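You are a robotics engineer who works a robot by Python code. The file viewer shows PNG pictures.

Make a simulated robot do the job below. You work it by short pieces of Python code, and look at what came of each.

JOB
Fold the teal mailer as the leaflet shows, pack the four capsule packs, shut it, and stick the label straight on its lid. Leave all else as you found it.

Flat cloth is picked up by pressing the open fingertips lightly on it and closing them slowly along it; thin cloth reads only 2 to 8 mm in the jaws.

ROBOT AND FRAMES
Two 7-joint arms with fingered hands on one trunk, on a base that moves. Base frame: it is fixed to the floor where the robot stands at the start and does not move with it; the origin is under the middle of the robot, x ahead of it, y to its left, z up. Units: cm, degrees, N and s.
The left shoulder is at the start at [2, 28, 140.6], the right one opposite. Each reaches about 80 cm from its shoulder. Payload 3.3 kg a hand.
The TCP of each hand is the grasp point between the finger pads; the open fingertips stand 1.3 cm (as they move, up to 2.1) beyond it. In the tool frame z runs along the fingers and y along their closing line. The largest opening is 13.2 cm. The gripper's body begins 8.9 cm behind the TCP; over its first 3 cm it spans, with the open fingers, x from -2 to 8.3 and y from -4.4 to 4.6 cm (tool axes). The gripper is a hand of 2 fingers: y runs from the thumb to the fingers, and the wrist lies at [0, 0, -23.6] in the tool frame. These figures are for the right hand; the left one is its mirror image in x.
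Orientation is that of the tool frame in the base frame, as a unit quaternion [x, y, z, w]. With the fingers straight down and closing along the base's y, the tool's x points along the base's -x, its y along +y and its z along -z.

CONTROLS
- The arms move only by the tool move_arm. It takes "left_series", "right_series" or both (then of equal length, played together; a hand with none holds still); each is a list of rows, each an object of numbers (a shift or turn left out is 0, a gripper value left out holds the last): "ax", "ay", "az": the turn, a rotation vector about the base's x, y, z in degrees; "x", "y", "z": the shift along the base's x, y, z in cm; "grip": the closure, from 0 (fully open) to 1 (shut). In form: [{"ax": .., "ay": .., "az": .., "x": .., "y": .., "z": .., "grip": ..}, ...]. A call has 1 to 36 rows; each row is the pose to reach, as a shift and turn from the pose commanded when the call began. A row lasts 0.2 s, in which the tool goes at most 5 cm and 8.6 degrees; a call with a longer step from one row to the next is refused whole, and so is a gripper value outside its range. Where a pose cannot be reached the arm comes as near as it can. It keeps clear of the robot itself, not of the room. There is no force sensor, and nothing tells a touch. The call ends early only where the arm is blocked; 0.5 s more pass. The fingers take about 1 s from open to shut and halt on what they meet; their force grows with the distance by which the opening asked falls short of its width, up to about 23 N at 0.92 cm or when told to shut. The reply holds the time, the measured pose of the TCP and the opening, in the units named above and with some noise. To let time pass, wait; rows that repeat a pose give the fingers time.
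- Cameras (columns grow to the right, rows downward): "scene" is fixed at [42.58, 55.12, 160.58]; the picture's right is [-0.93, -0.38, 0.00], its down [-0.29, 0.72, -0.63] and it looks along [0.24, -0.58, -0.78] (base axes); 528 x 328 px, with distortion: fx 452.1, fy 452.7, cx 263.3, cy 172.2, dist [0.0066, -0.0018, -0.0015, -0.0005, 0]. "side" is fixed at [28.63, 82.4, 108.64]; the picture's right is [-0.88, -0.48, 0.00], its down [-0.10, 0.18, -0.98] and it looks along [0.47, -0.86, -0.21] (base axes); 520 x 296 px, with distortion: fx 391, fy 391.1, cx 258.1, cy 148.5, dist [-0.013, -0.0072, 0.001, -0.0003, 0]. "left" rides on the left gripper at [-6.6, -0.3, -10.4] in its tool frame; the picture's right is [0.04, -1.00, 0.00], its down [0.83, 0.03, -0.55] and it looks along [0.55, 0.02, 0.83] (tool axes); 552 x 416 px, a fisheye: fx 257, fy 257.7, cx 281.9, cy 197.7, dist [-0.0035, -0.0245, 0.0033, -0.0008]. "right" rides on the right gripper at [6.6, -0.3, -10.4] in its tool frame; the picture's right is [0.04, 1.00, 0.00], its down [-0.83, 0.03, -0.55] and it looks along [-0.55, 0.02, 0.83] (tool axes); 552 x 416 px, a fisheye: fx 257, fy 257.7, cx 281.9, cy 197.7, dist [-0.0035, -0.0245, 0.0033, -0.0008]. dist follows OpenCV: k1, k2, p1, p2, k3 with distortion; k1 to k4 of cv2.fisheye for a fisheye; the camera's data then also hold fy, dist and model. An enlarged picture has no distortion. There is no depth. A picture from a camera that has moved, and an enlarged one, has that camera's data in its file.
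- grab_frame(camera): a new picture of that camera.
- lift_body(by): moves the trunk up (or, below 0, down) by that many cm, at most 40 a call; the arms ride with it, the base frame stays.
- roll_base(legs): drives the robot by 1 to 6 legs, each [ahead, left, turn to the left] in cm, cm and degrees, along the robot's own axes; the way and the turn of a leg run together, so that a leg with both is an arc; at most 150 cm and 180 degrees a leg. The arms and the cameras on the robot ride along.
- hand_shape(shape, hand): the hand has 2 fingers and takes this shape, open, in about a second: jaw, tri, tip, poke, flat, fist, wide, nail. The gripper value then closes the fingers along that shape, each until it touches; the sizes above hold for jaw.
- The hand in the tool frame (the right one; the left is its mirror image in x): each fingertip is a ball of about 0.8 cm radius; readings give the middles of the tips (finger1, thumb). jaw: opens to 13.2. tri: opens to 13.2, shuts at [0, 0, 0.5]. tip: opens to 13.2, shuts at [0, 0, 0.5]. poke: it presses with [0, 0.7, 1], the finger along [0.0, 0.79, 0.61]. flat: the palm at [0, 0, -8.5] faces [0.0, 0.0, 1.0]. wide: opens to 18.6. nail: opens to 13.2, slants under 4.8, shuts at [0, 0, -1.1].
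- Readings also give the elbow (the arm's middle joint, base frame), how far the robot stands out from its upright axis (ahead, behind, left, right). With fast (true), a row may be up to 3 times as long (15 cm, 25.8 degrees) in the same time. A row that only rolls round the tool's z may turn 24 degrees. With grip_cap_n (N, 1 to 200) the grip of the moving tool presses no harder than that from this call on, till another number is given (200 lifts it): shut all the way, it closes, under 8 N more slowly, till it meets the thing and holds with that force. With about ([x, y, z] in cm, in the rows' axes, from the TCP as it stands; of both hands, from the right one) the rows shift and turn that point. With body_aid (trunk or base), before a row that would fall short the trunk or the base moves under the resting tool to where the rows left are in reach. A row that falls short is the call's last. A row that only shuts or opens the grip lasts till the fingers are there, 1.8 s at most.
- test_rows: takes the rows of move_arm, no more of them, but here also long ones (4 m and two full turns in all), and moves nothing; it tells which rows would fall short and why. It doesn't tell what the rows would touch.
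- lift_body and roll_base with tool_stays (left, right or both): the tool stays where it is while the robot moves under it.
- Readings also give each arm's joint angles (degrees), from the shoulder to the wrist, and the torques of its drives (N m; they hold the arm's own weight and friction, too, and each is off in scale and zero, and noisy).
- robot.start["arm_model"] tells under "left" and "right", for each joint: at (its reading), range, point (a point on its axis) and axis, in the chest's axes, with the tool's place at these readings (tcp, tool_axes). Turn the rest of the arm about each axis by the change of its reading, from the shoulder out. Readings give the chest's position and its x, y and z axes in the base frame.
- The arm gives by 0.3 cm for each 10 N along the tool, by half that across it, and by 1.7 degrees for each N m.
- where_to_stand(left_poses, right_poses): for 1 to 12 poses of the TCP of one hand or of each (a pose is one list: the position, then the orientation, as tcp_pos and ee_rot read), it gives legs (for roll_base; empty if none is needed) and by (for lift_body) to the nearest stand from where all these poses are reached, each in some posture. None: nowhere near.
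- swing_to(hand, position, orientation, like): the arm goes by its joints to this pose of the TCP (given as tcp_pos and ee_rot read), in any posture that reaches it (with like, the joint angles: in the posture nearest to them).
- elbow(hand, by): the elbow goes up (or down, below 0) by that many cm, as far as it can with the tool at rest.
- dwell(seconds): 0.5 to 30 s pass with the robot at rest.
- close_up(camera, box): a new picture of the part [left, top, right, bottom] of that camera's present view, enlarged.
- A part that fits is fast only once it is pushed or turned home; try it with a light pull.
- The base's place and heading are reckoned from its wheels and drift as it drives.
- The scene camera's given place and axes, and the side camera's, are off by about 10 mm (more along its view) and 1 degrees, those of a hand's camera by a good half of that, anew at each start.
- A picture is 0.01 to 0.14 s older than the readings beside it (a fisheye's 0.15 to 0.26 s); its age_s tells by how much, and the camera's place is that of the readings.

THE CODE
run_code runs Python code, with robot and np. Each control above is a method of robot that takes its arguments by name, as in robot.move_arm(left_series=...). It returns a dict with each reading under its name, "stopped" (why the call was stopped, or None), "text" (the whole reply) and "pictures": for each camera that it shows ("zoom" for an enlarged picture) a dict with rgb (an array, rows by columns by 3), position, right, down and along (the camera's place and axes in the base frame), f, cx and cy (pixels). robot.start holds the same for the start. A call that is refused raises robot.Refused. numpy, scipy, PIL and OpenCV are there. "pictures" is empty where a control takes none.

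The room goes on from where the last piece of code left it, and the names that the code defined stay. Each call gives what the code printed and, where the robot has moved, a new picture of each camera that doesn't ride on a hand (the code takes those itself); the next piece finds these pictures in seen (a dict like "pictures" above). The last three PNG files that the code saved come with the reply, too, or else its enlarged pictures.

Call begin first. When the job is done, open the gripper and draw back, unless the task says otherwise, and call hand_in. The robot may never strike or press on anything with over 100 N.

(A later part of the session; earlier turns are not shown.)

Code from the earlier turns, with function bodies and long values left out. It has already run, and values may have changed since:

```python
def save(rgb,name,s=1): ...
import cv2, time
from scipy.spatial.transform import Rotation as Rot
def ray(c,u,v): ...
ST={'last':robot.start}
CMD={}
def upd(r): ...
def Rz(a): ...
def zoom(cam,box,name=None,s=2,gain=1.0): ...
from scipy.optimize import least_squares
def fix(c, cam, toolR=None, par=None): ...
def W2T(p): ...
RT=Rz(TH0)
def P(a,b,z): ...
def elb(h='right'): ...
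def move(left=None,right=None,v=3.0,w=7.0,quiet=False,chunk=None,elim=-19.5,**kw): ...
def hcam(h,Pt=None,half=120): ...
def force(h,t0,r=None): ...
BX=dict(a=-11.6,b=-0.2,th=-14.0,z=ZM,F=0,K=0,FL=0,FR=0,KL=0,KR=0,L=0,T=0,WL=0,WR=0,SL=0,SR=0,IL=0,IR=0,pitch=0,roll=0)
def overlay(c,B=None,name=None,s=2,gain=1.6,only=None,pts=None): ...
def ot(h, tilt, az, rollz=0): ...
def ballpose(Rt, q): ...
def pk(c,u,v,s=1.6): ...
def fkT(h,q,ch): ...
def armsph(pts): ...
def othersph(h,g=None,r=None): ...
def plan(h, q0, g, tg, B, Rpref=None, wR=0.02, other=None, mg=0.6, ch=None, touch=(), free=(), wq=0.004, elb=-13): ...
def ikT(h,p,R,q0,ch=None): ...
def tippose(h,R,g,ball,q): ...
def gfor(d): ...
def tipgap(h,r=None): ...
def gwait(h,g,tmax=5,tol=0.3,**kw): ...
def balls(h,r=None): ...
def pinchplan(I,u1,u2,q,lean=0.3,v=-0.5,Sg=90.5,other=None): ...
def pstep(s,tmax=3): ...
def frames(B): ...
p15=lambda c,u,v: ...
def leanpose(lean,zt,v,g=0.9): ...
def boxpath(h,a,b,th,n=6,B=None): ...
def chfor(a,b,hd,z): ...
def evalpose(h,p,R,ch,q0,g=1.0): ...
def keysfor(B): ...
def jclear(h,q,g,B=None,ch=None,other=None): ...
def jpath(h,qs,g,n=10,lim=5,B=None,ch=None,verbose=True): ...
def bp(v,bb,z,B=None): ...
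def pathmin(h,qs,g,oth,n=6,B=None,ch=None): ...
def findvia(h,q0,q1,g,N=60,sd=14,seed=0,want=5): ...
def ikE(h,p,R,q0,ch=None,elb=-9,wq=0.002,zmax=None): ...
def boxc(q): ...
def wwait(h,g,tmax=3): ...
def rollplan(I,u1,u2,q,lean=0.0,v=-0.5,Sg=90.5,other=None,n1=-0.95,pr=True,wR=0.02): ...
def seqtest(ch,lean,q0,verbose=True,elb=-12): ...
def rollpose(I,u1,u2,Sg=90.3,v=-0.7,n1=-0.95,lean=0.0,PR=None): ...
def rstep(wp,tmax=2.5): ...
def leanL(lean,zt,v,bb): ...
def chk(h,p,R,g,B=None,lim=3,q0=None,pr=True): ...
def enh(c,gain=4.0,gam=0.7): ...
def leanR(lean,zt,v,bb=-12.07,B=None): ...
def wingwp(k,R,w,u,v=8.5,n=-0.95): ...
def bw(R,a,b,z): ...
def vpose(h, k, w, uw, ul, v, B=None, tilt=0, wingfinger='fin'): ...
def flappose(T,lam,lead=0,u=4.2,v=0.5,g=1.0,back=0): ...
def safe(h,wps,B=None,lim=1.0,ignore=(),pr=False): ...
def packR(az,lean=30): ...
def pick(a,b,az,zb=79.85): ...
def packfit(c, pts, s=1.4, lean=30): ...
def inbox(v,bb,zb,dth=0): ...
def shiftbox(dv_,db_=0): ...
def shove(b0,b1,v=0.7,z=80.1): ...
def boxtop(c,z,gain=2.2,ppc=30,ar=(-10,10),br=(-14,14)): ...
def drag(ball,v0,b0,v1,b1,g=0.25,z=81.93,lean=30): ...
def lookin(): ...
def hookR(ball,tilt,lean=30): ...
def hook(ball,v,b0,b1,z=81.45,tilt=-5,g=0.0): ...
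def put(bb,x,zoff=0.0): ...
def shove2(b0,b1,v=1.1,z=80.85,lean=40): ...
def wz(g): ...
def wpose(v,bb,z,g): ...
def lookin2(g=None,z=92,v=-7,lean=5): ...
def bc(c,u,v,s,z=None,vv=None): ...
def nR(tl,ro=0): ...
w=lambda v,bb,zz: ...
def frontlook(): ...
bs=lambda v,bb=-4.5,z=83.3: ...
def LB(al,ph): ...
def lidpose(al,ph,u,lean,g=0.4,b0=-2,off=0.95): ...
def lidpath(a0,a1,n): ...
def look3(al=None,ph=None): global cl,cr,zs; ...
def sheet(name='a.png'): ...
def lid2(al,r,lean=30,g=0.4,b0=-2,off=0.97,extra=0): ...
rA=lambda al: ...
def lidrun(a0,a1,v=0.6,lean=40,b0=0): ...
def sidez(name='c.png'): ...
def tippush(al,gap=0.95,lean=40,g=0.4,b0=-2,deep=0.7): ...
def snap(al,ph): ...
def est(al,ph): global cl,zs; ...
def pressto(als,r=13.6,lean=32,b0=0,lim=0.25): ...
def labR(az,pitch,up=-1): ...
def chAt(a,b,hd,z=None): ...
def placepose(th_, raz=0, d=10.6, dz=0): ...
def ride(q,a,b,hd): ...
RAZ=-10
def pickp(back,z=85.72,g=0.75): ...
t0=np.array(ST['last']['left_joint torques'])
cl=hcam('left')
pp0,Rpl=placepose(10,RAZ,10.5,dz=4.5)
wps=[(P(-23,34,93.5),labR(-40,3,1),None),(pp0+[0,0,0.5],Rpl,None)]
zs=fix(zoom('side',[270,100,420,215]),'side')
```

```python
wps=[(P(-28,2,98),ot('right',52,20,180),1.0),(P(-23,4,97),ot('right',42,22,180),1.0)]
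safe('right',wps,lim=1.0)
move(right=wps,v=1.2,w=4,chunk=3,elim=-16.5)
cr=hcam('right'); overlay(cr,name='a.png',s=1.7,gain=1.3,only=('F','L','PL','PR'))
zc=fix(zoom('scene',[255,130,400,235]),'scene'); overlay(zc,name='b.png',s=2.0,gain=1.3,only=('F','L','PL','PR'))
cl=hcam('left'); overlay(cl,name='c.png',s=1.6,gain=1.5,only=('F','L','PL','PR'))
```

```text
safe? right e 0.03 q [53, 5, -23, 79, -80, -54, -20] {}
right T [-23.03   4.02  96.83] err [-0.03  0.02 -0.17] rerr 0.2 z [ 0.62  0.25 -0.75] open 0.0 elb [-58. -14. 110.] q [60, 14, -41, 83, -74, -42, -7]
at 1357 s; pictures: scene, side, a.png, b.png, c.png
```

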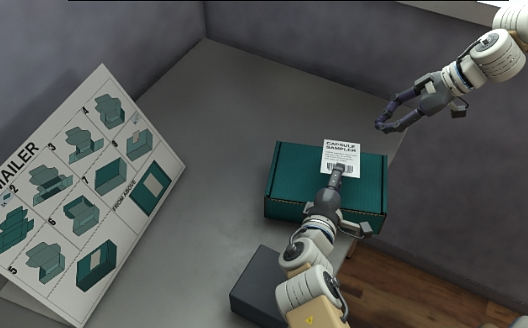

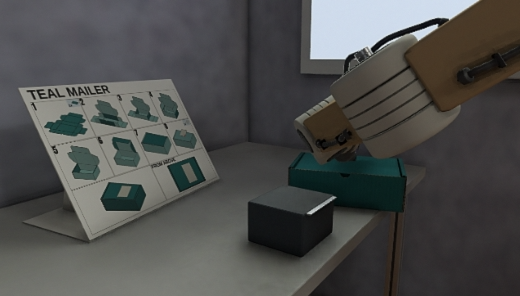

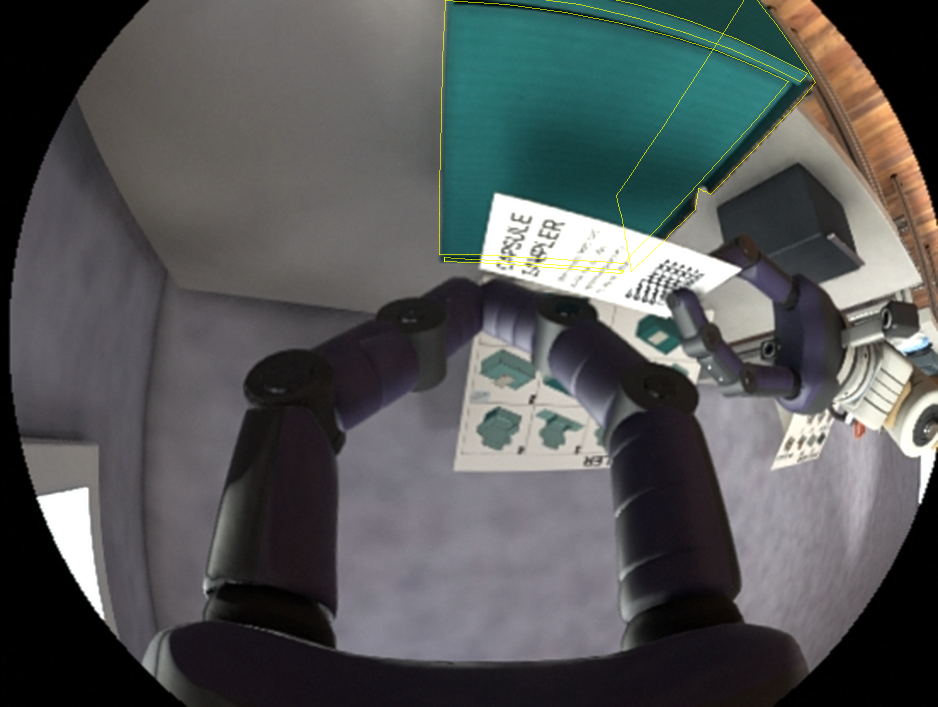

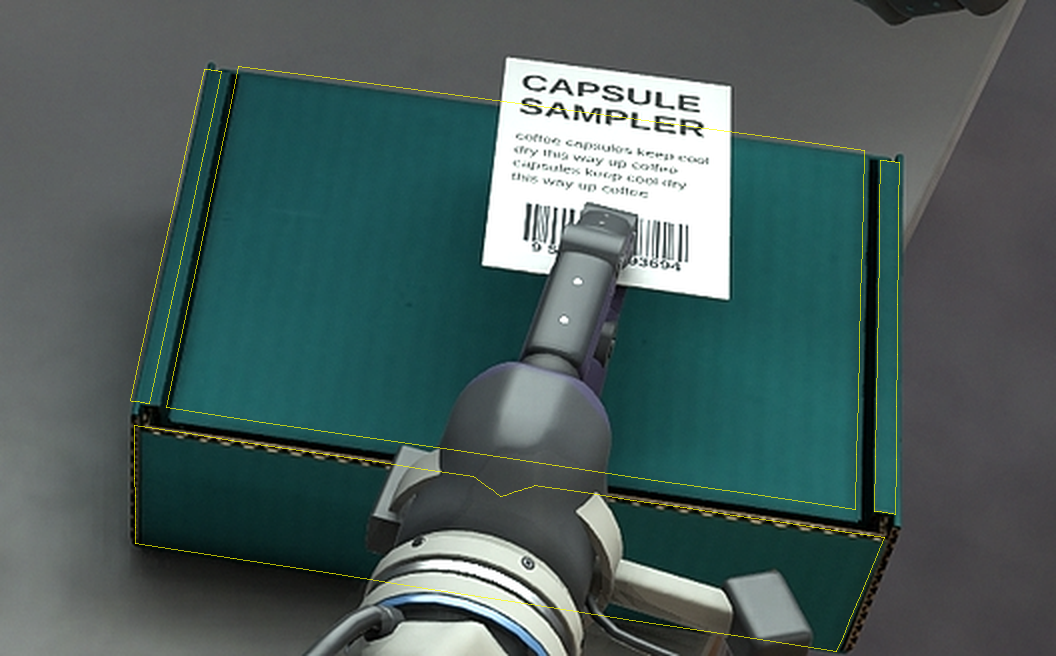

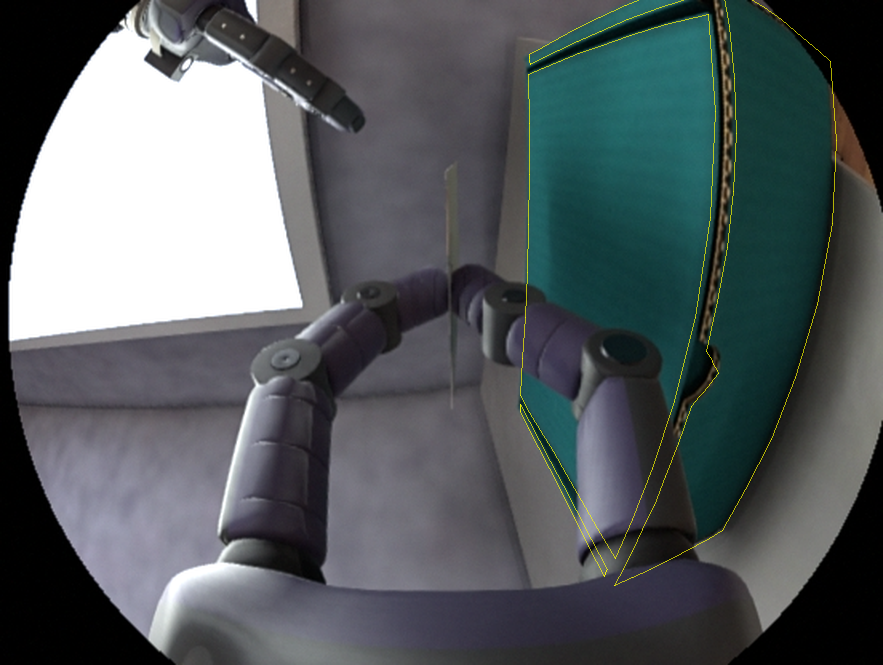

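```python
LK={'fl':(1,1),'fr':(1,-1),'nl':(-1,1),'nr':(-1,-1)}
def labfit(obs,x0=(0,-2,92,0,10,0),size=(11.5,7.6),fitsize=False):
    def corners(x):
        Lr=Rot.from_euler('ZYX',[x[3],x[4],x[5]],degrees=True); s=x[6] if fitsize else 1
        return {k:np.array(x[:3])+Lr.apply([a*size[0]/2*s,b*size[1]/2*s,0]) for k,(a,b) in LK.items()}
    def f(x):
        C=corners(x); res=[]
        for k,o_ in obs:
            o,d=ray(*o_); q=bp(*C[k])-o; res+=list(q-d*(q@d))
        return np.array(res)
    o=least_squares(f,list(x0)+([1] if fitsize else [])); print('label centre',np.round(o.x[:3],2),'yaw,pitch,roll',np.round(o.x[3:],2),'res',np.round(np.linalg.norm(o.fun.reshape(-1,3),axis=1),2)); return o.x,corners(o.x)
obs=[('fl',pk(zc,507,57,2)),('fr',pk(zc,732,85,2)),('nr',pk(zc,730,300,2)),('nl',pk(zc,482,266,2)),('fr',pk(cr,494,193,1.7)),('fl',pk(cr,480,268,1.7)),('nr',pk(cr,742,268,1.7)),('nl',pk(cl,452,408,1.6))]
xl,Cl=labfit(obs,fitsize=True); xl,Cl=labfit(obs); print({k:np.round(v,2) for k,v in Cl.items()})
print('balls',np.round([boxc(b) for b in balls('left')],2))
for nm,(u,v,z_) in {'rear l':(211,63,86.3),'rear r':(900,155,86.3),'front l':(133,419,86.2),'front r':(899,529,86.2),'lid rl':(240,71,86.2),'lid rr':(869,154,86.2),'lid fl':(167,419,85.85),'lid fr':(861,521,85.85)}.items(): print(nm,bc(zc,u,v,2,z=z_))
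```

```text
label centre [-0.06 -2.04 92.18] yaw,pitch,roll [ 0.52 11.09  0.15  0.99] res [0.08 0.09 0.07 0.07 0.08 0.05 0.09 0.07]
label centre [-0.06 -2.04 92.18] yaw,pitch,roll [ 0.58 11.27  0.12] res [0.1  0.09 0.04 0.03 0.09 0.07 0.15 0.11]
{'fl': array([ 5.54,  1.81, 91.07]), 'fr': array([ 5.61, -5.78, 91.05]), 'nl': array([-5.74,  1.7 , 93.32]), 'nr': array([-5.67, -5.9 , 93.3 ])}
balls [[-4.58 -2.05 93.68]
 [-4.78 -2.09 92.54]]
rear l [ 7.76 12.23 86.3 ]
rear r [  7.79 -12.43  86.3 ]
front l [-8.38 12.21 86.2 ]
front r [ -8.23 -12.55  86.2 ]
lid rl [ 7.65 11.15 86.2 ]
lid rr [  7.73 -11.37  86.2 ]
lid fl [-7.93 11.15 85.85]
lid fr [ -7.88 -11.42  85.85]
at 1357 s; pictures: none, as the robot has not moved
```

```python
Bm=RT*Rz(BX['th'])
pm,Rm=CMD['left']
Lr0=Bm*Rot.from_euler('ZYX',[0.55,11.2,0.12],degrees=True); e0=bp(*((Cl['fl']+Cl['fr'])/2))
rel_R=Lr0.inv()*Rm; rel_p=Lr0.inv().apply(pm-e0)
def labpose(v,bb,z,pitch,yaw=0.18,g=None):
    Lr=Bm*Rot.from_euler('ZYX',[yaw,pitch,0],degrees=True); return (bp(v,bb,z)+Lr.apply(rel_p),Lr*rel_R,g)
for pt in (16,17,18): chk('left',*labpose(5.52,-2.15,86.15,pt)[:2],0.93)
move(left=[labpose(5.52,-2.15,88.5,17.5),labpose(5.52,-2.15,86.85,17.5)],v=0.6,w=2)
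cr=hcam('right'); overlay(cr,name='a.png',s=1.7,gain=1.1,only=())
zc=fix(zoom('scene',[255,130,400,235]),'scene'); overlay(zc,name='b.png',s=2.0,gain=1.2,only=())
cl=hcam('left'); overlay(cl,name='c.png',s=1.6,gain=1.5,only=('F','L'))
```

```text
[-20.2  16.9  89.1] q [49, 30, -69, 66, -17, 24, 49] e 0.00 elb [-39.  58. 106.] {'F': 'thu1 -0.3', 'L': 'thu1 0.4', 'T': 'thu1 0.4'}
   [-20.2  16.8  89.3] q [49, 31, -69, 67, -18, 23, 49] e 0.00 elb [-39.  58. 106.] {'F': 'thu1 -0.1', 'L': 'thu1 0.6', 'T': 'thu1 0.6'}
   [-20.1  16.8  89.4] q [50, 31, -69, 68, -19, 21, 50] e 0.00 elb [-39.  58. 106.] {'F': 'thu1 0.1', 'L': 'thu1 0.8', 'T': 'thu1 0.8'}
left T [-20.26  16.73  89.99] err [-0.1  -0.08 -0.06] rerr 0.3 z [ 0.13 -0.95 -0.27] open 0.0 elb [-40.  59. 106.] q [49, 32, -68, 71, -19, 20, 50]
at 1360 s; pictures: scene, side, a.png, b.png, c.png
```

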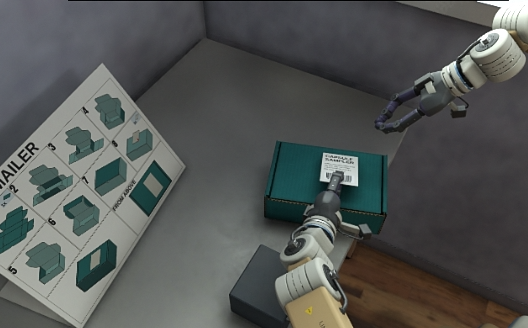

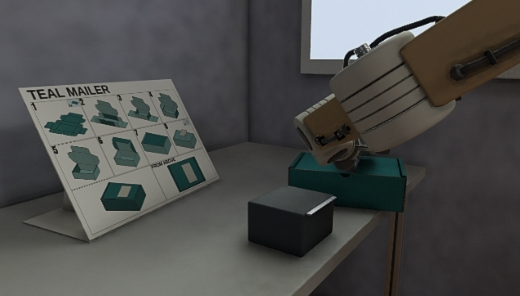

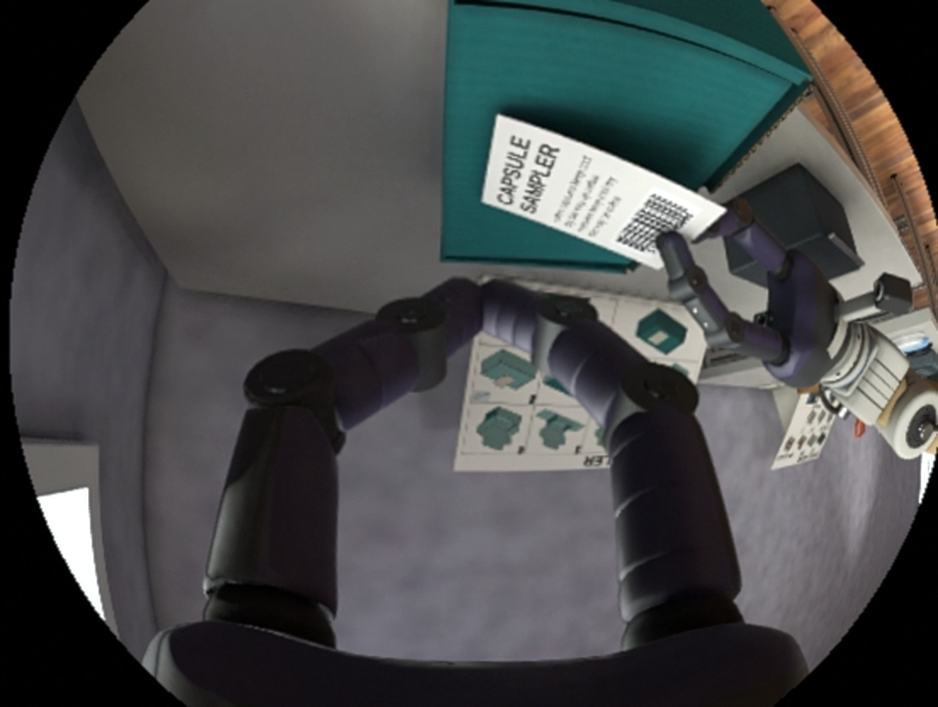

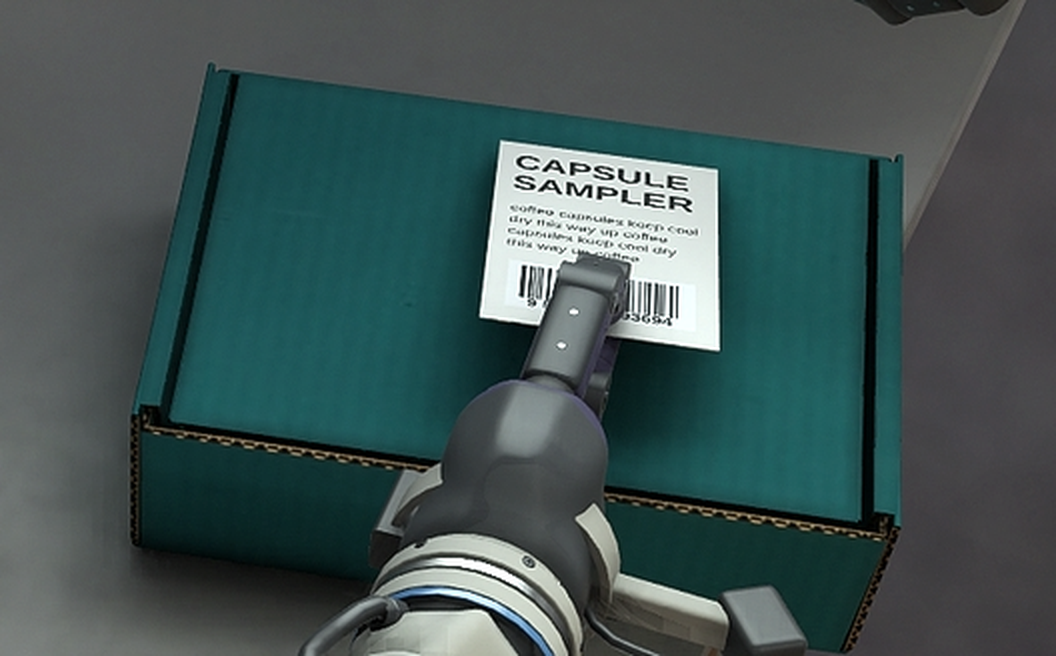

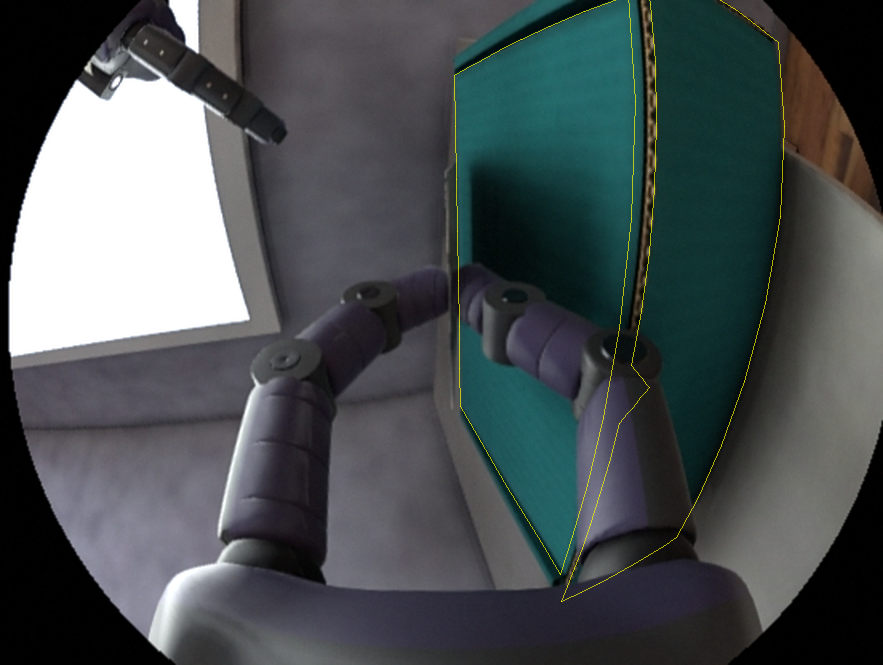

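```python
obs=[('fl',pk(zc,500,140,2)),('fr',pk(zc,719,168,2)),('nr',pk(zc,720,351,2)),('nl',pk(zc,479,317,2)),('fr',pk(cr,498,114,1.7)),('fl',pk(cr,482,202,1.7)),('nr',pk(cr,727,211,1.7)),('nl',pk(cl,452,408,1.6))]
xl,Cl=labfit(obs,x0=(0,-2,88,0,17,0)); print({k:np.round(v,2) for k,v in Cl.items()})
print('right cam: lid rear edge',bc(cr,448,20,1.7,z=86.2),bc(cr,443,255,1.7,z=86.2),'label',bc(cr,498,114,1.7,z=Cl['fr'][2]),bc(cr,482,202,1.7,z=Cl['fl'][2]))
Rh=ot('right',48,20,180)
hp=lambda z,v=5.3,bb=-2.15:(ballpose(Rh,W2T(bp(v,bb,z))),Rh,1.0)
safe('right',[hp(92),hp(87.2)],lim=0.1,pr=True)
```

```text
label centre [ 0.06 -2.23 88.65] yaw,pitch,roll [ 0.13 17.69 -0.56] res [0.08 0.12 0.05 0.02 0.09 0.12 0.19 0.17]
{'fl': array([ 5.52,  1.58, 86.87]), 'fr': array([ 5.55, -6.01, 86.94]), 'nl': array([-5.44,  1.56, 90.36]), 'nr': array([-5.4 , -6.04, 90.43])}
right cam: lid rear edge [  7.89 -10.42  86.2 ] [ 7.72 11.06 86.2 ] label [ 5.5  -5.9  86.94] [ 5.5   1.82 86.87]
   [-21.6   4.8  95.8] q [52, 5, -26, 77, -70, -53, -27] e 0.00 elb [-58.  -9. 106.] {}
   [-20.2   5.5  94.7] q [50, 5, -29, 75, -60, -52, -33] e 0.00 elb [-58.  -9. 106.] {}
   [-18.8   6.3  93.5] q [50, 4, -32, 71, -51, -49, -39] e 0.00 elb [-58.  -9. 106.] {}
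   [-17.4   7.1  92.3] q [50, 3, -36, 67, -43, -45, -43] e 0.00 elb [-58.  -8. 106.] {}
   [-17.4   7.1  89.9] q [49, 4, -38, 65, -39, -42, -46] e 0.00 elb [-58.  -8. 105.] {'L': 'thuT 2.7'}
   [-17.4   7.1  87.5] q [48, 3, -40, 62, -35, -39, -49] e 0.00 elb [-58.  -8. 104.] {'K': 'thu2 1.4', 'L': 'thuT 0.3', 'SR': 'cam 2.6', 'PR': 'cam 2.6'}
safe? right e 0.00 q [48, 3, -40, 62, -35, -39, -49] {'K': (1.4, 'thu2'), 'KR': (3.1, 'cam'), 'L': (0.3, 'thuT'), 'SR': (2.6, 'cam'), 'PR': (2.6, 'cam'), 'IR': (3.0, 'cam')}
at 1360 s; pictures: none, as the robot has not moved
```

```python
move(left=[labpose(5.52,-2.11,86.6,19.3),labpose(5.52,-2.11,86.1,19.3)],v=0.25,w=1.5,quiet=True)
move(right=[hp(92.5),hp(88.4)],v=1.0,w=4,chunk=3,elim=-16.5)
print(np.round([boxc(b) for b in balls('right')],2))
zl=hcam('left',bp(5,-2.15,87),45); save(np.clip(zl['rgb']*1.8,0,255),'c.png',1.4)
zc=fix(zoom('scene',[255,130,400,235]),'scene'); overlay(zc,name='b.png',s=2.0,gain=1.2,only=())
cr=hcam('right'); overlay(cr,name='a.png',s=1.5,gain=1.1,only=())
```

```text
right T [-17.43   7.21  88.69] err [-0.06  0.14 -0.03] rerr 0.4 z [ 0.69  0.26 -0.67] open 0.0 elb [-58. -10. 107.] q [54, 8, -54, 65, -37, -35, -33]
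[[ 4.56 -2.13 88.35]
 [ 5.53 -2.19 88.46]]
at 1367 s; pictures: scene, side, c.png, b.png, a.png
```

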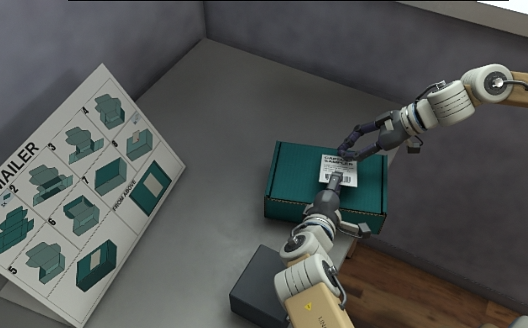

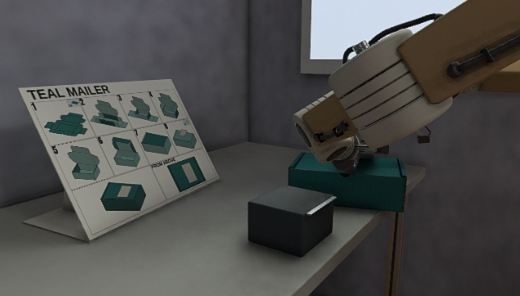

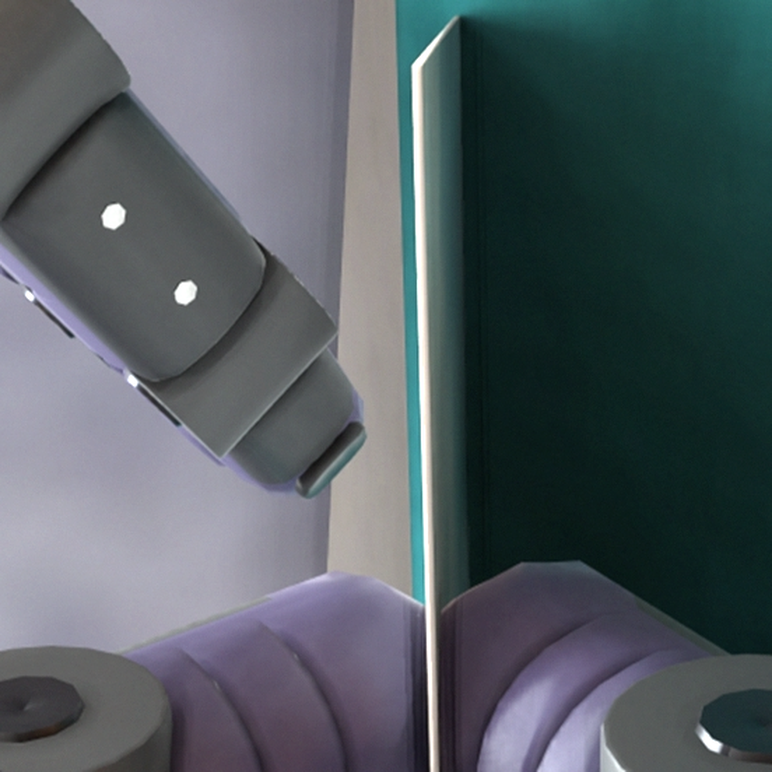

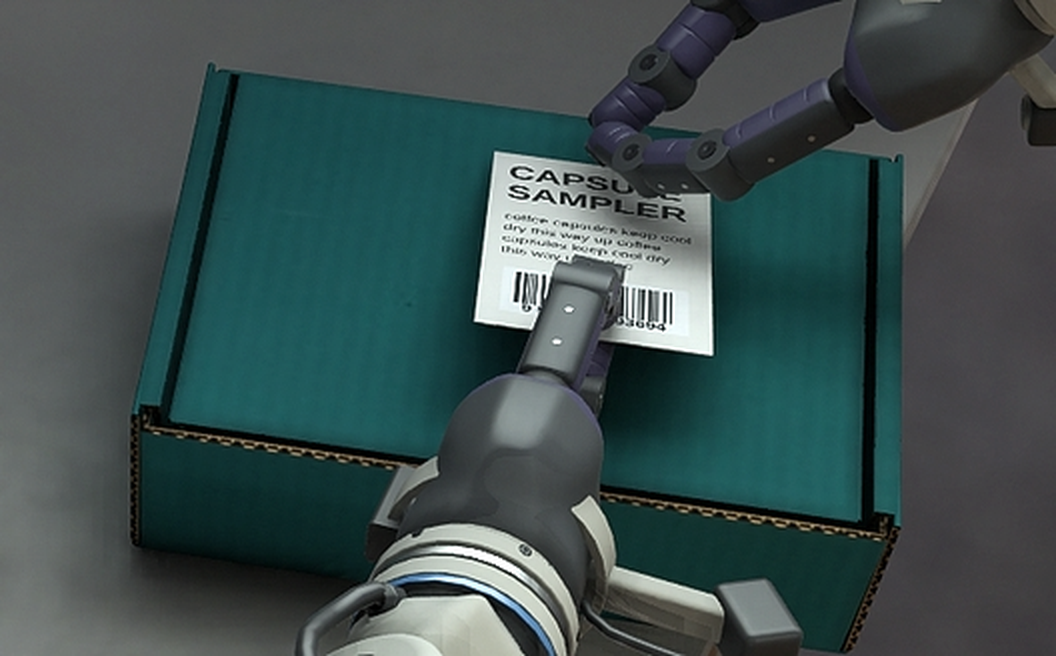

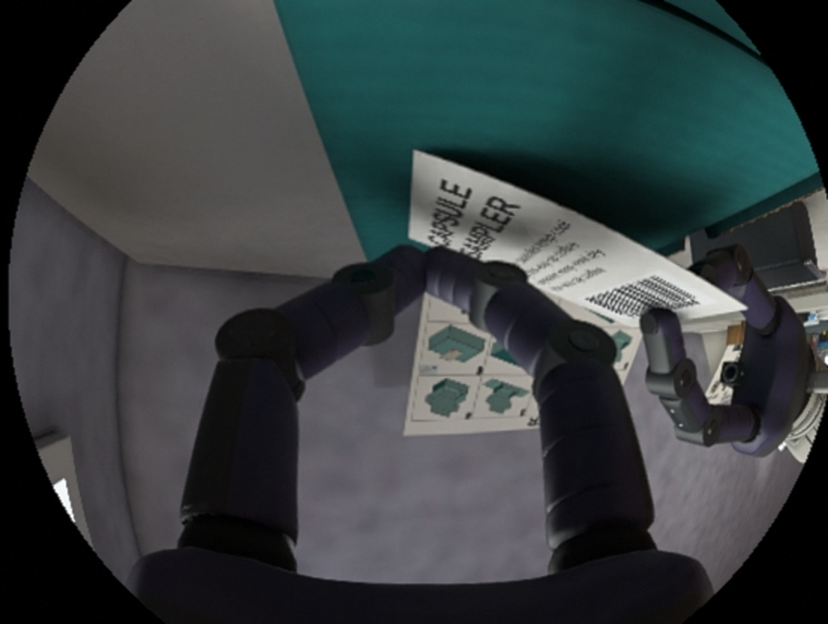

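```python
print(bc(zc,495,151,2,z=86.15),bc(zc,475,322,2,z=89.95),bc(zc,713,355,2,z=89.95))
move(right=[hp(87.75,5.5)],v=0.3,elim=-16.5,quiet=True); tr0=np.array(ST['last']['right_joint torques'])
for z_ in (87.55,87.4,87.28,87.16):
    move(right=[hp(z_,5.5)],v=0.15,elim=-16.5,quiet=True); f=force('right',tr0); print(z_,f,np.round([boxc(b) for b in balls('right')],2).tolist())
    if abs(f[2])>3.5: break
zl=hcam('left',bp(5,-2.15,87),45); save(np.clip(zl['rgb']*1.8,0,255),'c.png',1.4)
cr=hcam('right'); overlay(cr,name='a.png',s=1.5,gain=1.1,only=())
```

```text
[ 5.51  1.67 86.15] [-5.32  1.66 89.95] [-5.27 -5.91 89.95]
87.55 [ 0.8   0.44 -0.98] [[4.95, -2.08, 87.57], [5.92, -2.14, 87.68]]
87.4 [ 0.15 -0.16 -0.25] [[4.89, -2.24, 87.39], [5.86, -2.31, 87.5]]
87.28 [-1.7  -0.95  0.56] [[4.83, -2.28, 87.34], [5.8, -2.34, 87.45]]
87.16 [-2.83 -0.24  0.65] [[4.98, -2.26, 87.28], [5.86, -2.29, 87.37]]
at 1372 s; pictures: scene, side, c.png, a.png
```

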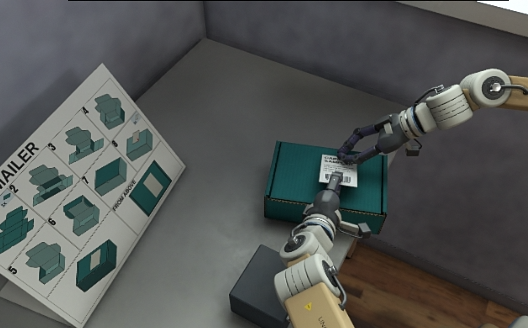

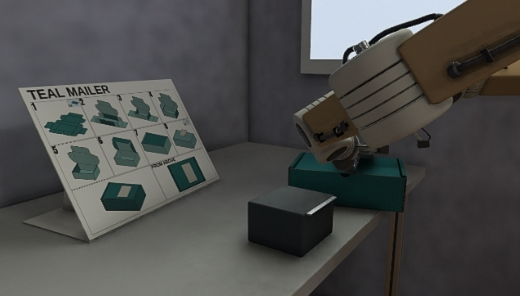

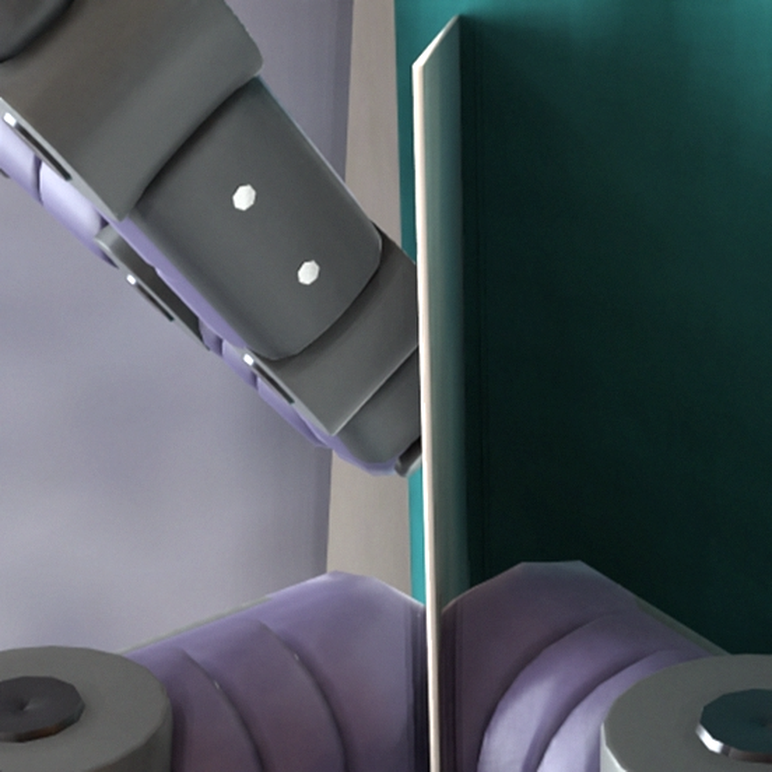

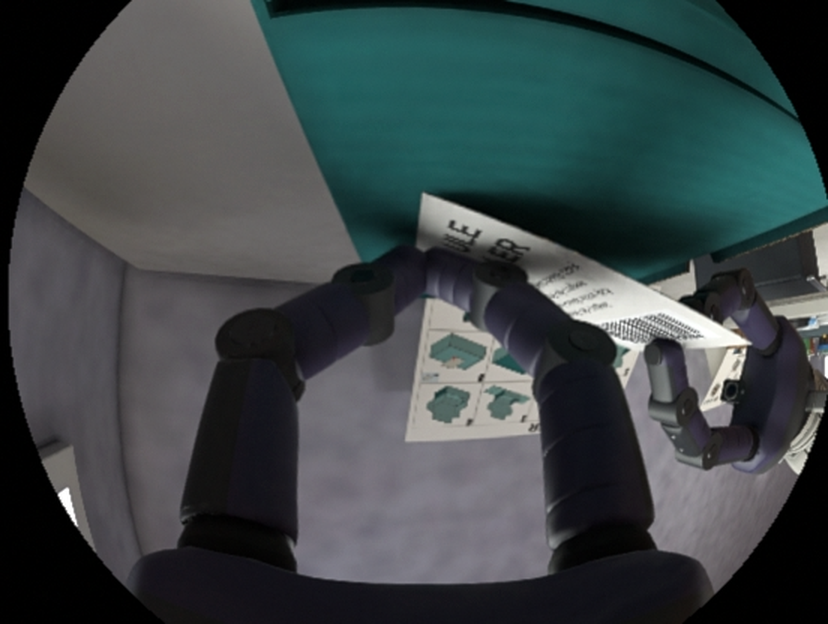

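```python
def avgb(h,n=3):
    A=[]
    for i in range(n): upd(robot.dwell(seconds=0.5)); A.append([boxc(b) for b in balls(h)])
    return np.round(np.mean(A,0),2).tolist()
print(avgb('right'),force('right',tr0))
move(right=[hp(87.06,5.5)],v=0.15,elim=-16.5,quiet=True); print(avgb('right'),force('right',tr0))
zl=hcam('left',bp(5,-2.15,87),45); save(np.clip(zl['rgb']*1.8,0,255),'c.png',1.4)
zr=hcam('right',bp(5,-2.15,86.6),45); save(np.clip(zr['rgb']*2.2,0,255),'a.png',1.4)
```

```text
[[5.0, -2.36, 87.18], [5.88, -2.39, 87.27]] [-1.82 -0.59 -1.3 ]
[[5.05, -2.32, 87.15], [5.93, -2.35, 87.24]] [-0.79 -0.16 -3.3 ]
at 1376 s; pictures: scene, side, c.png, a.png
```

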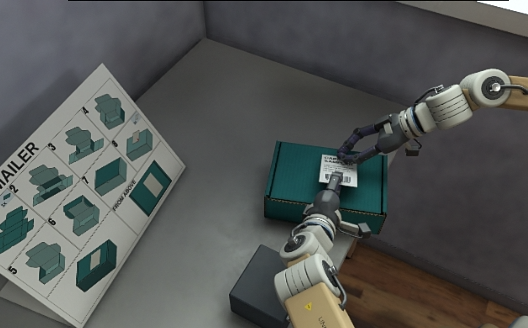

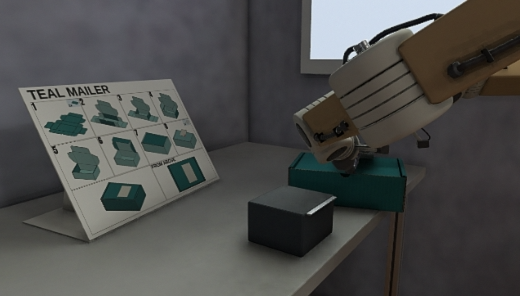

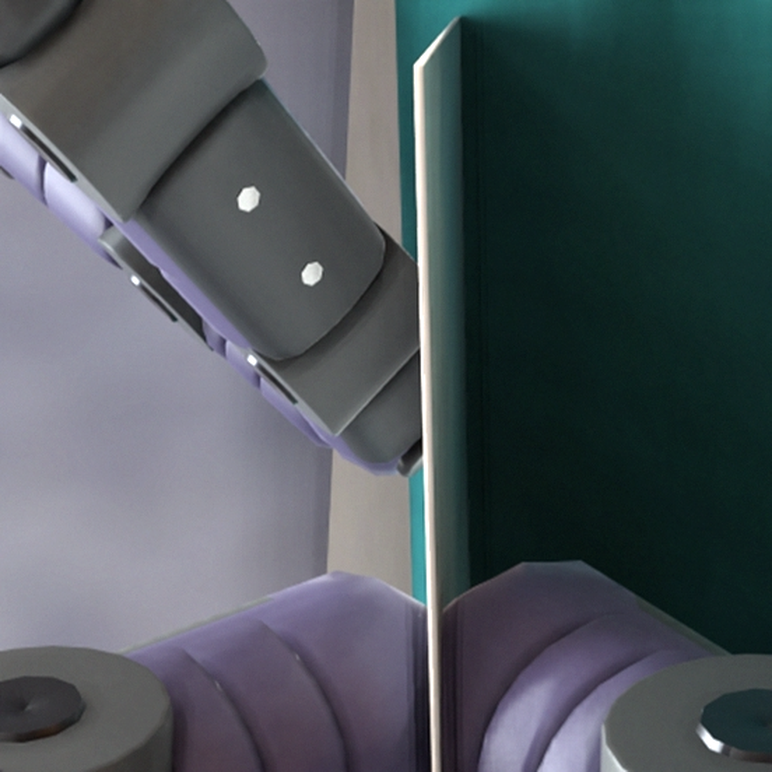

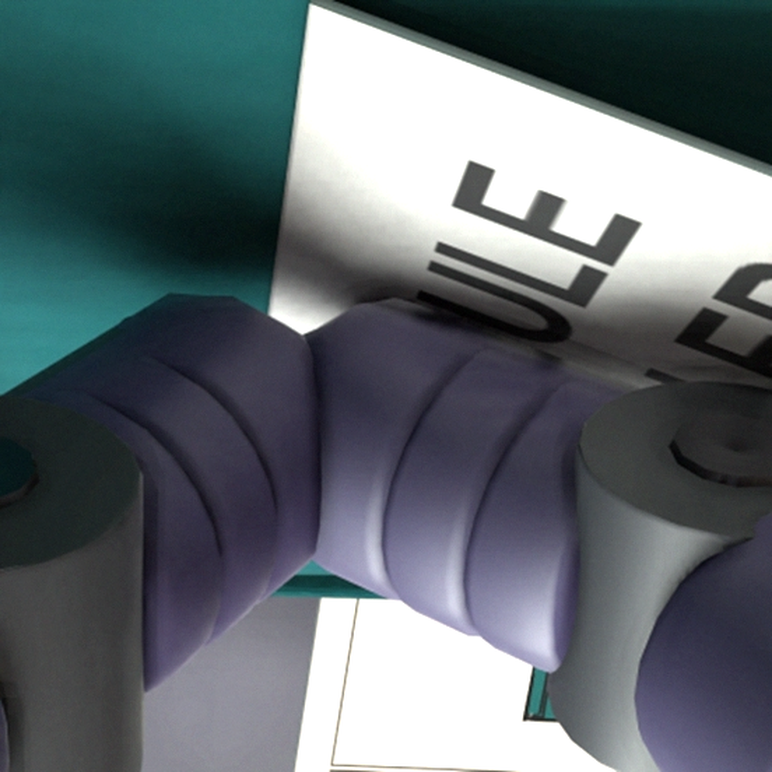

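```python
p,R=CMD['left']; zt=R.apply([0,0,1]); yt=R.apply([0,1,0]); Aw=RT.apply(Rz(BX['th']).apply([1,0,0]))
Lx=(Bm*Rot.from_euler('ZYX',[0.18,19.3,0],degrees=True)).apply([1,0,0])
move(left=[(p+0.25*yt,R,0.92)],v=0.3,quiet=True); upd(robot.dwell(seconds=1.0)); print(ST['last']['left_fingertips'])
cl=hcam('left'); overlay(cl,name='c.png',s=1.3,gain=1.5,only=())
p1=p+0.25*yt-0.9*Lx
move(left=[(p1,R,0.92)],v=0.2,quiet=True)
move(left=[(p1-1.0*Aw,R,0.92),(p1-3.0*Aw,R,0.92)],v=0.25,quiet=True)
zc=fix(zoom('scene',[255,130,400,235]),'scene'); overlay(zc,name='b.png',s=2.0,gain=1.2,only=())
cr=hcam('right'); overlay(cr,name='a.png',s=1.5,gain=1.1,only=())
```

```text
[[-0.03, 1.37, 0.49], [0.05, -1.37, 0.52]]
at 1384 s; pictures: scene, side, c.png, b.png, a.png
```

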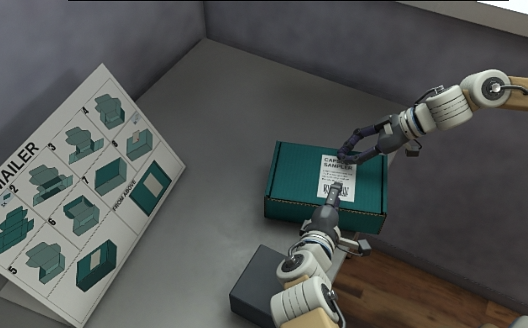

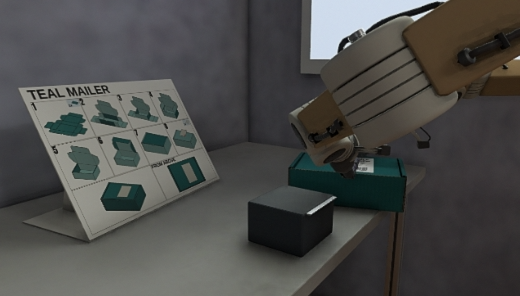

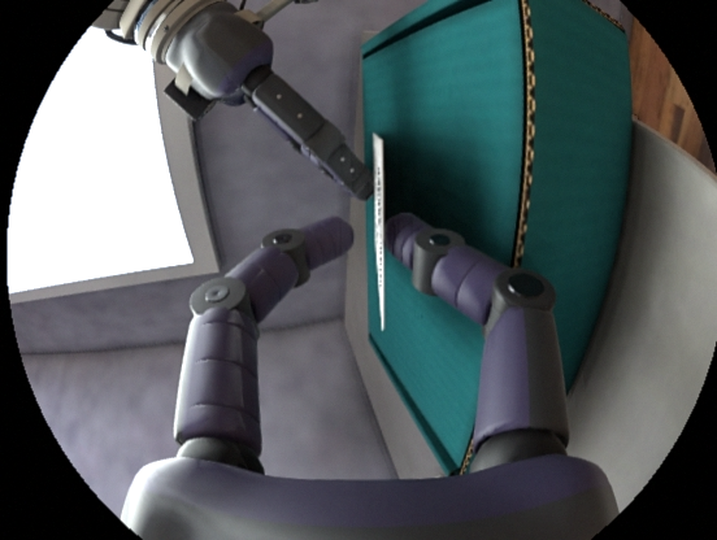

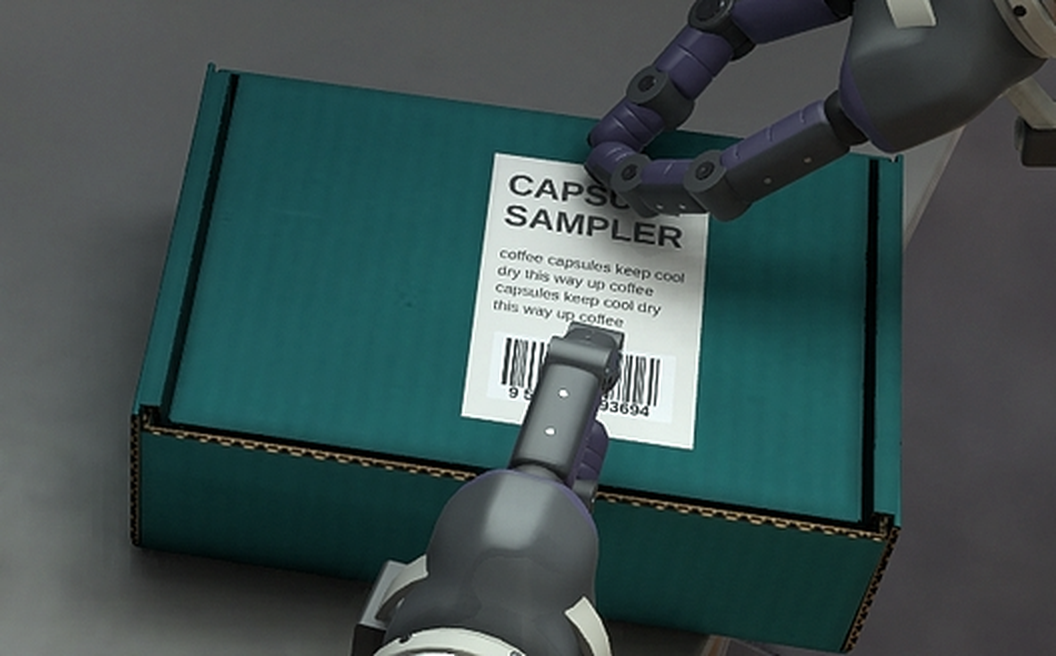

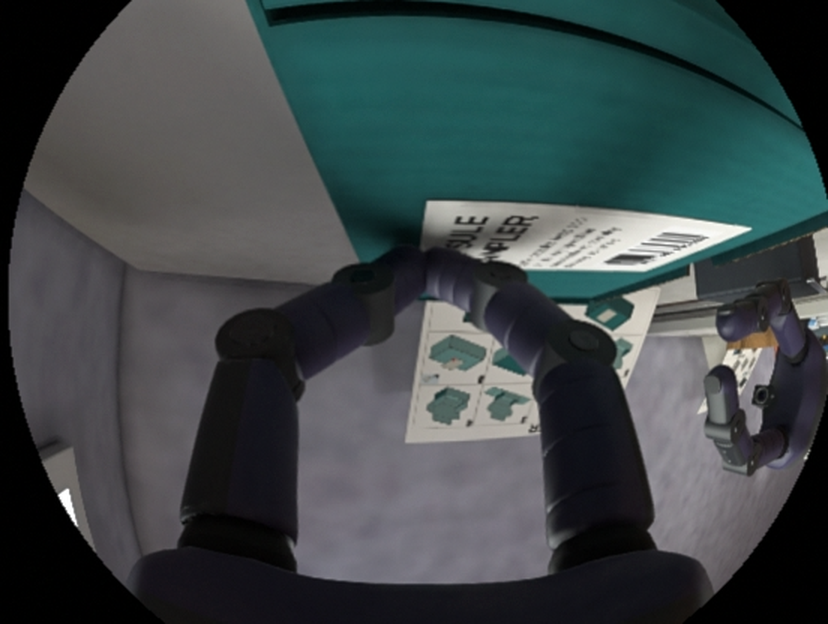

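```python
def labmeas(zc,pts,box):
    H=cv2.getPerspectiveTransform(np.float32(box),np.float32([[-12.5,8.1],[12.5,8.1],[12.5,-8.3],[-12.5,-8.3]])); L=cv2.perspectiveTransform(np.float32([pts]),H)[0]; return np.round(L.astype(float),2).tolist()
print([bc(zc,*uv,2,z=z_).tolist() for uv,z_ in (((495,153),86.17),((461,416),85.92),((693,449),85.92))])
p,R=CMD['left']
move(left=[(p+[0,0,3]-1.0*Aw,R,0.92),(p+[0,0,8]-3*Aw,R,1.0)],v=1.0,quiet=True)
move(right=[hp(89.5,5.0)],v=0.5,elim=-16.5,quiet=True)
zc=fix(zoom('scene',[255,130,400,235]),'scene'); overlay(zc,name='b.png',s=2.0,gain=1.2,only=())
for v_,b_ in ((3.8,0.2),(3.8,-4.4),(-0.2,-2.15),(-4.3,0.2),(-4.3,-4.4)): chk('right',*hp(86.7,v_,b_))
```

```text
[[5.4, 1.66, 86.17], [-6.11, 1.64, 85.92], [-6.06, -5.95, 85.92]]
   [-15.6   9.2  87. ] q [56, 1, -57, 51, -31, -29, -37] e 0.00 elb [-56.  -7. 108.] {'K': 'thu1 2.1', 'KR': 'cam 1.7', 'L': 'thuT -0.2', 'WR': 'cam 1.7', 'SR': 'cam 1.1', 'PR': 'cam 1.1', 'IR': 'cam 1.3'}
   [-20.    7.8  87. ] q [45, 8, -46, 71, -35, -40, -42] e 0.00 elb [-60.  -9. 103.] {'K': 'thu1 2.1', 'L': 'thuT -0.2'}
   [-19.1  12.3  87. ] q [51, 4, -58, 66, -30, -38, -33] e 0.00 elb [-58.  -8. 105.] {'L': 'thuT -0.1', 'SR': 'cam 2.2', 'PR': 'cam 2.2', 'IR': 'cam 2.7'}
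   [-18.2  16.9  87. ] q [53, -3, -62, 59, -26, -39, -33] e 0.00 elb [-56.  -4. 106.] {'F': 'fin2 1.4', 'FR': 'cam 1.5', 'L': 'thuT 0.0', 'T': 'fin2 1.1', 'WR': 'cam 1.8', 'SR': 'cam 1.1', 'PR': 'cam 1.1', 'IR': 'cam 1.3'}
   [-22.6  15.4  87. ] q [47, 5, -61, 77, -28, -46, -29] e 0.00 elb [-59.  -8. 104.] {'F': 'fin2 1.4', 'L': 'thuT 0.0', 'T': 'fin2 1.1'}
at 1388 s; pictures: scene, side, b.png
```

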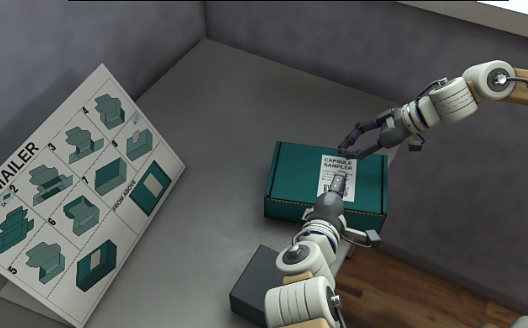

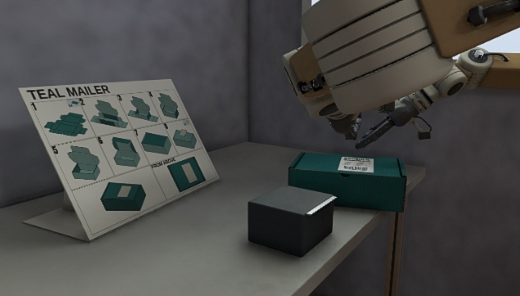

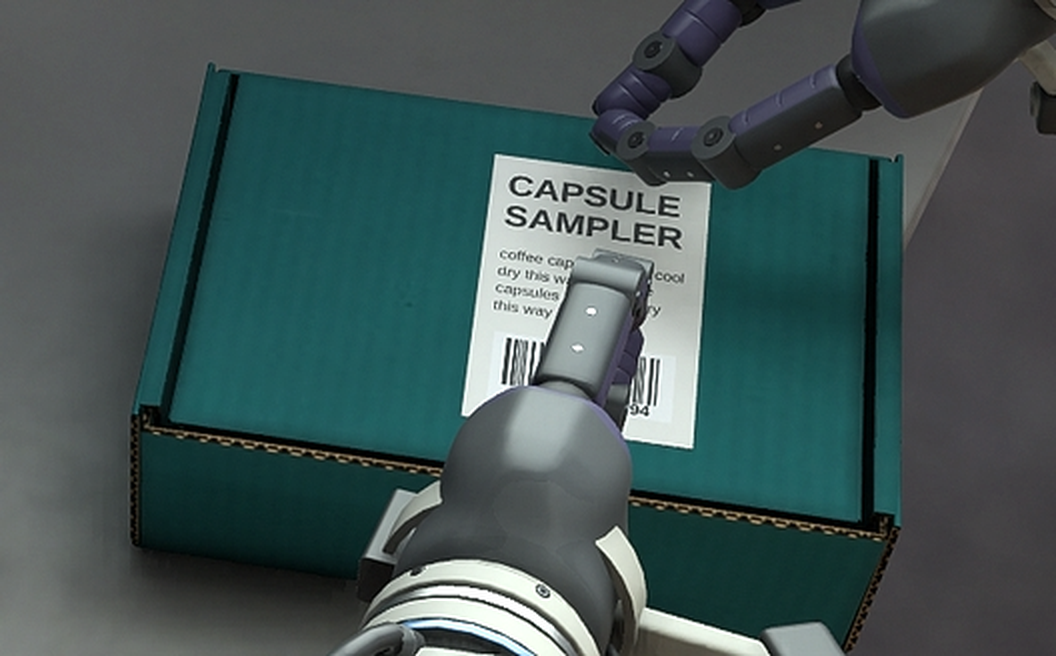

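```python
wps=[(P(-25,30,101),labR(-65,20,1),0.8)]
safe('left',wps,lim=1.0); move(left=wps,v=1.5,quiet=True)
Rh=ot('right',43,20,180)
zcn=lambda v: 86.22+0.0227*(v-5.5)+0.8
def dab(v,bb,depth=0.35,hold=1.5):
    move(right=[hp(zcn(v)+1.6,v,bb)],v=1.0,w=3,chunk=3,elim=-16.5,quiet=True)
    move(right=[hp(zcn(v)+0.3,v,bb)],v=0.5,elim=-16.5,quiet=True); t=np.array(ST['last']['right_joint torques'])
    move(right=[hp(zcn(v)-depth,v,bb)],v=0.2,elim=-16.5,quiet=True); upd(robot.dwell(seconds=hold))
    z=np.mean([boxc(b)[2] for b in balls('right')]); print('dab',v,bb,'lag %.2f'%(z-(zcn(v)-depth)-0.05),'z-zc %.2f'%(z-zcn(v)),force('right',t),np.round(elb()))
    move(right=[hp(zcn(v)+1.6,v,bb)],v=0.5,elim=-16.5,quiet=True)
safe('right',[hp(zcn(0)+1.6,-0.3,-2.15)],lim=0.5)
dab(-0.3,-2.15)
zc=fix(zoom('scene',[255,130,400,235]),'scene'); overlay(zc,name='b.png',s=2.0,gain=1.2,only=())
```

```text
safe? left e 0.00 q [42, 68, -60, 123, -13, -11, 69] {}
safe? right e 0.00 q [56, 1, -54, 63, -41, -42, -28] {'L': (1.7, 'thuT')}
dab -0.3 -2.15 lag 0.36 z-zc 0.06 [-0.83 -0.36 -6.33] [-57.  -7. 107.]
at 1397 s; pictures: scene, side, b.png
```

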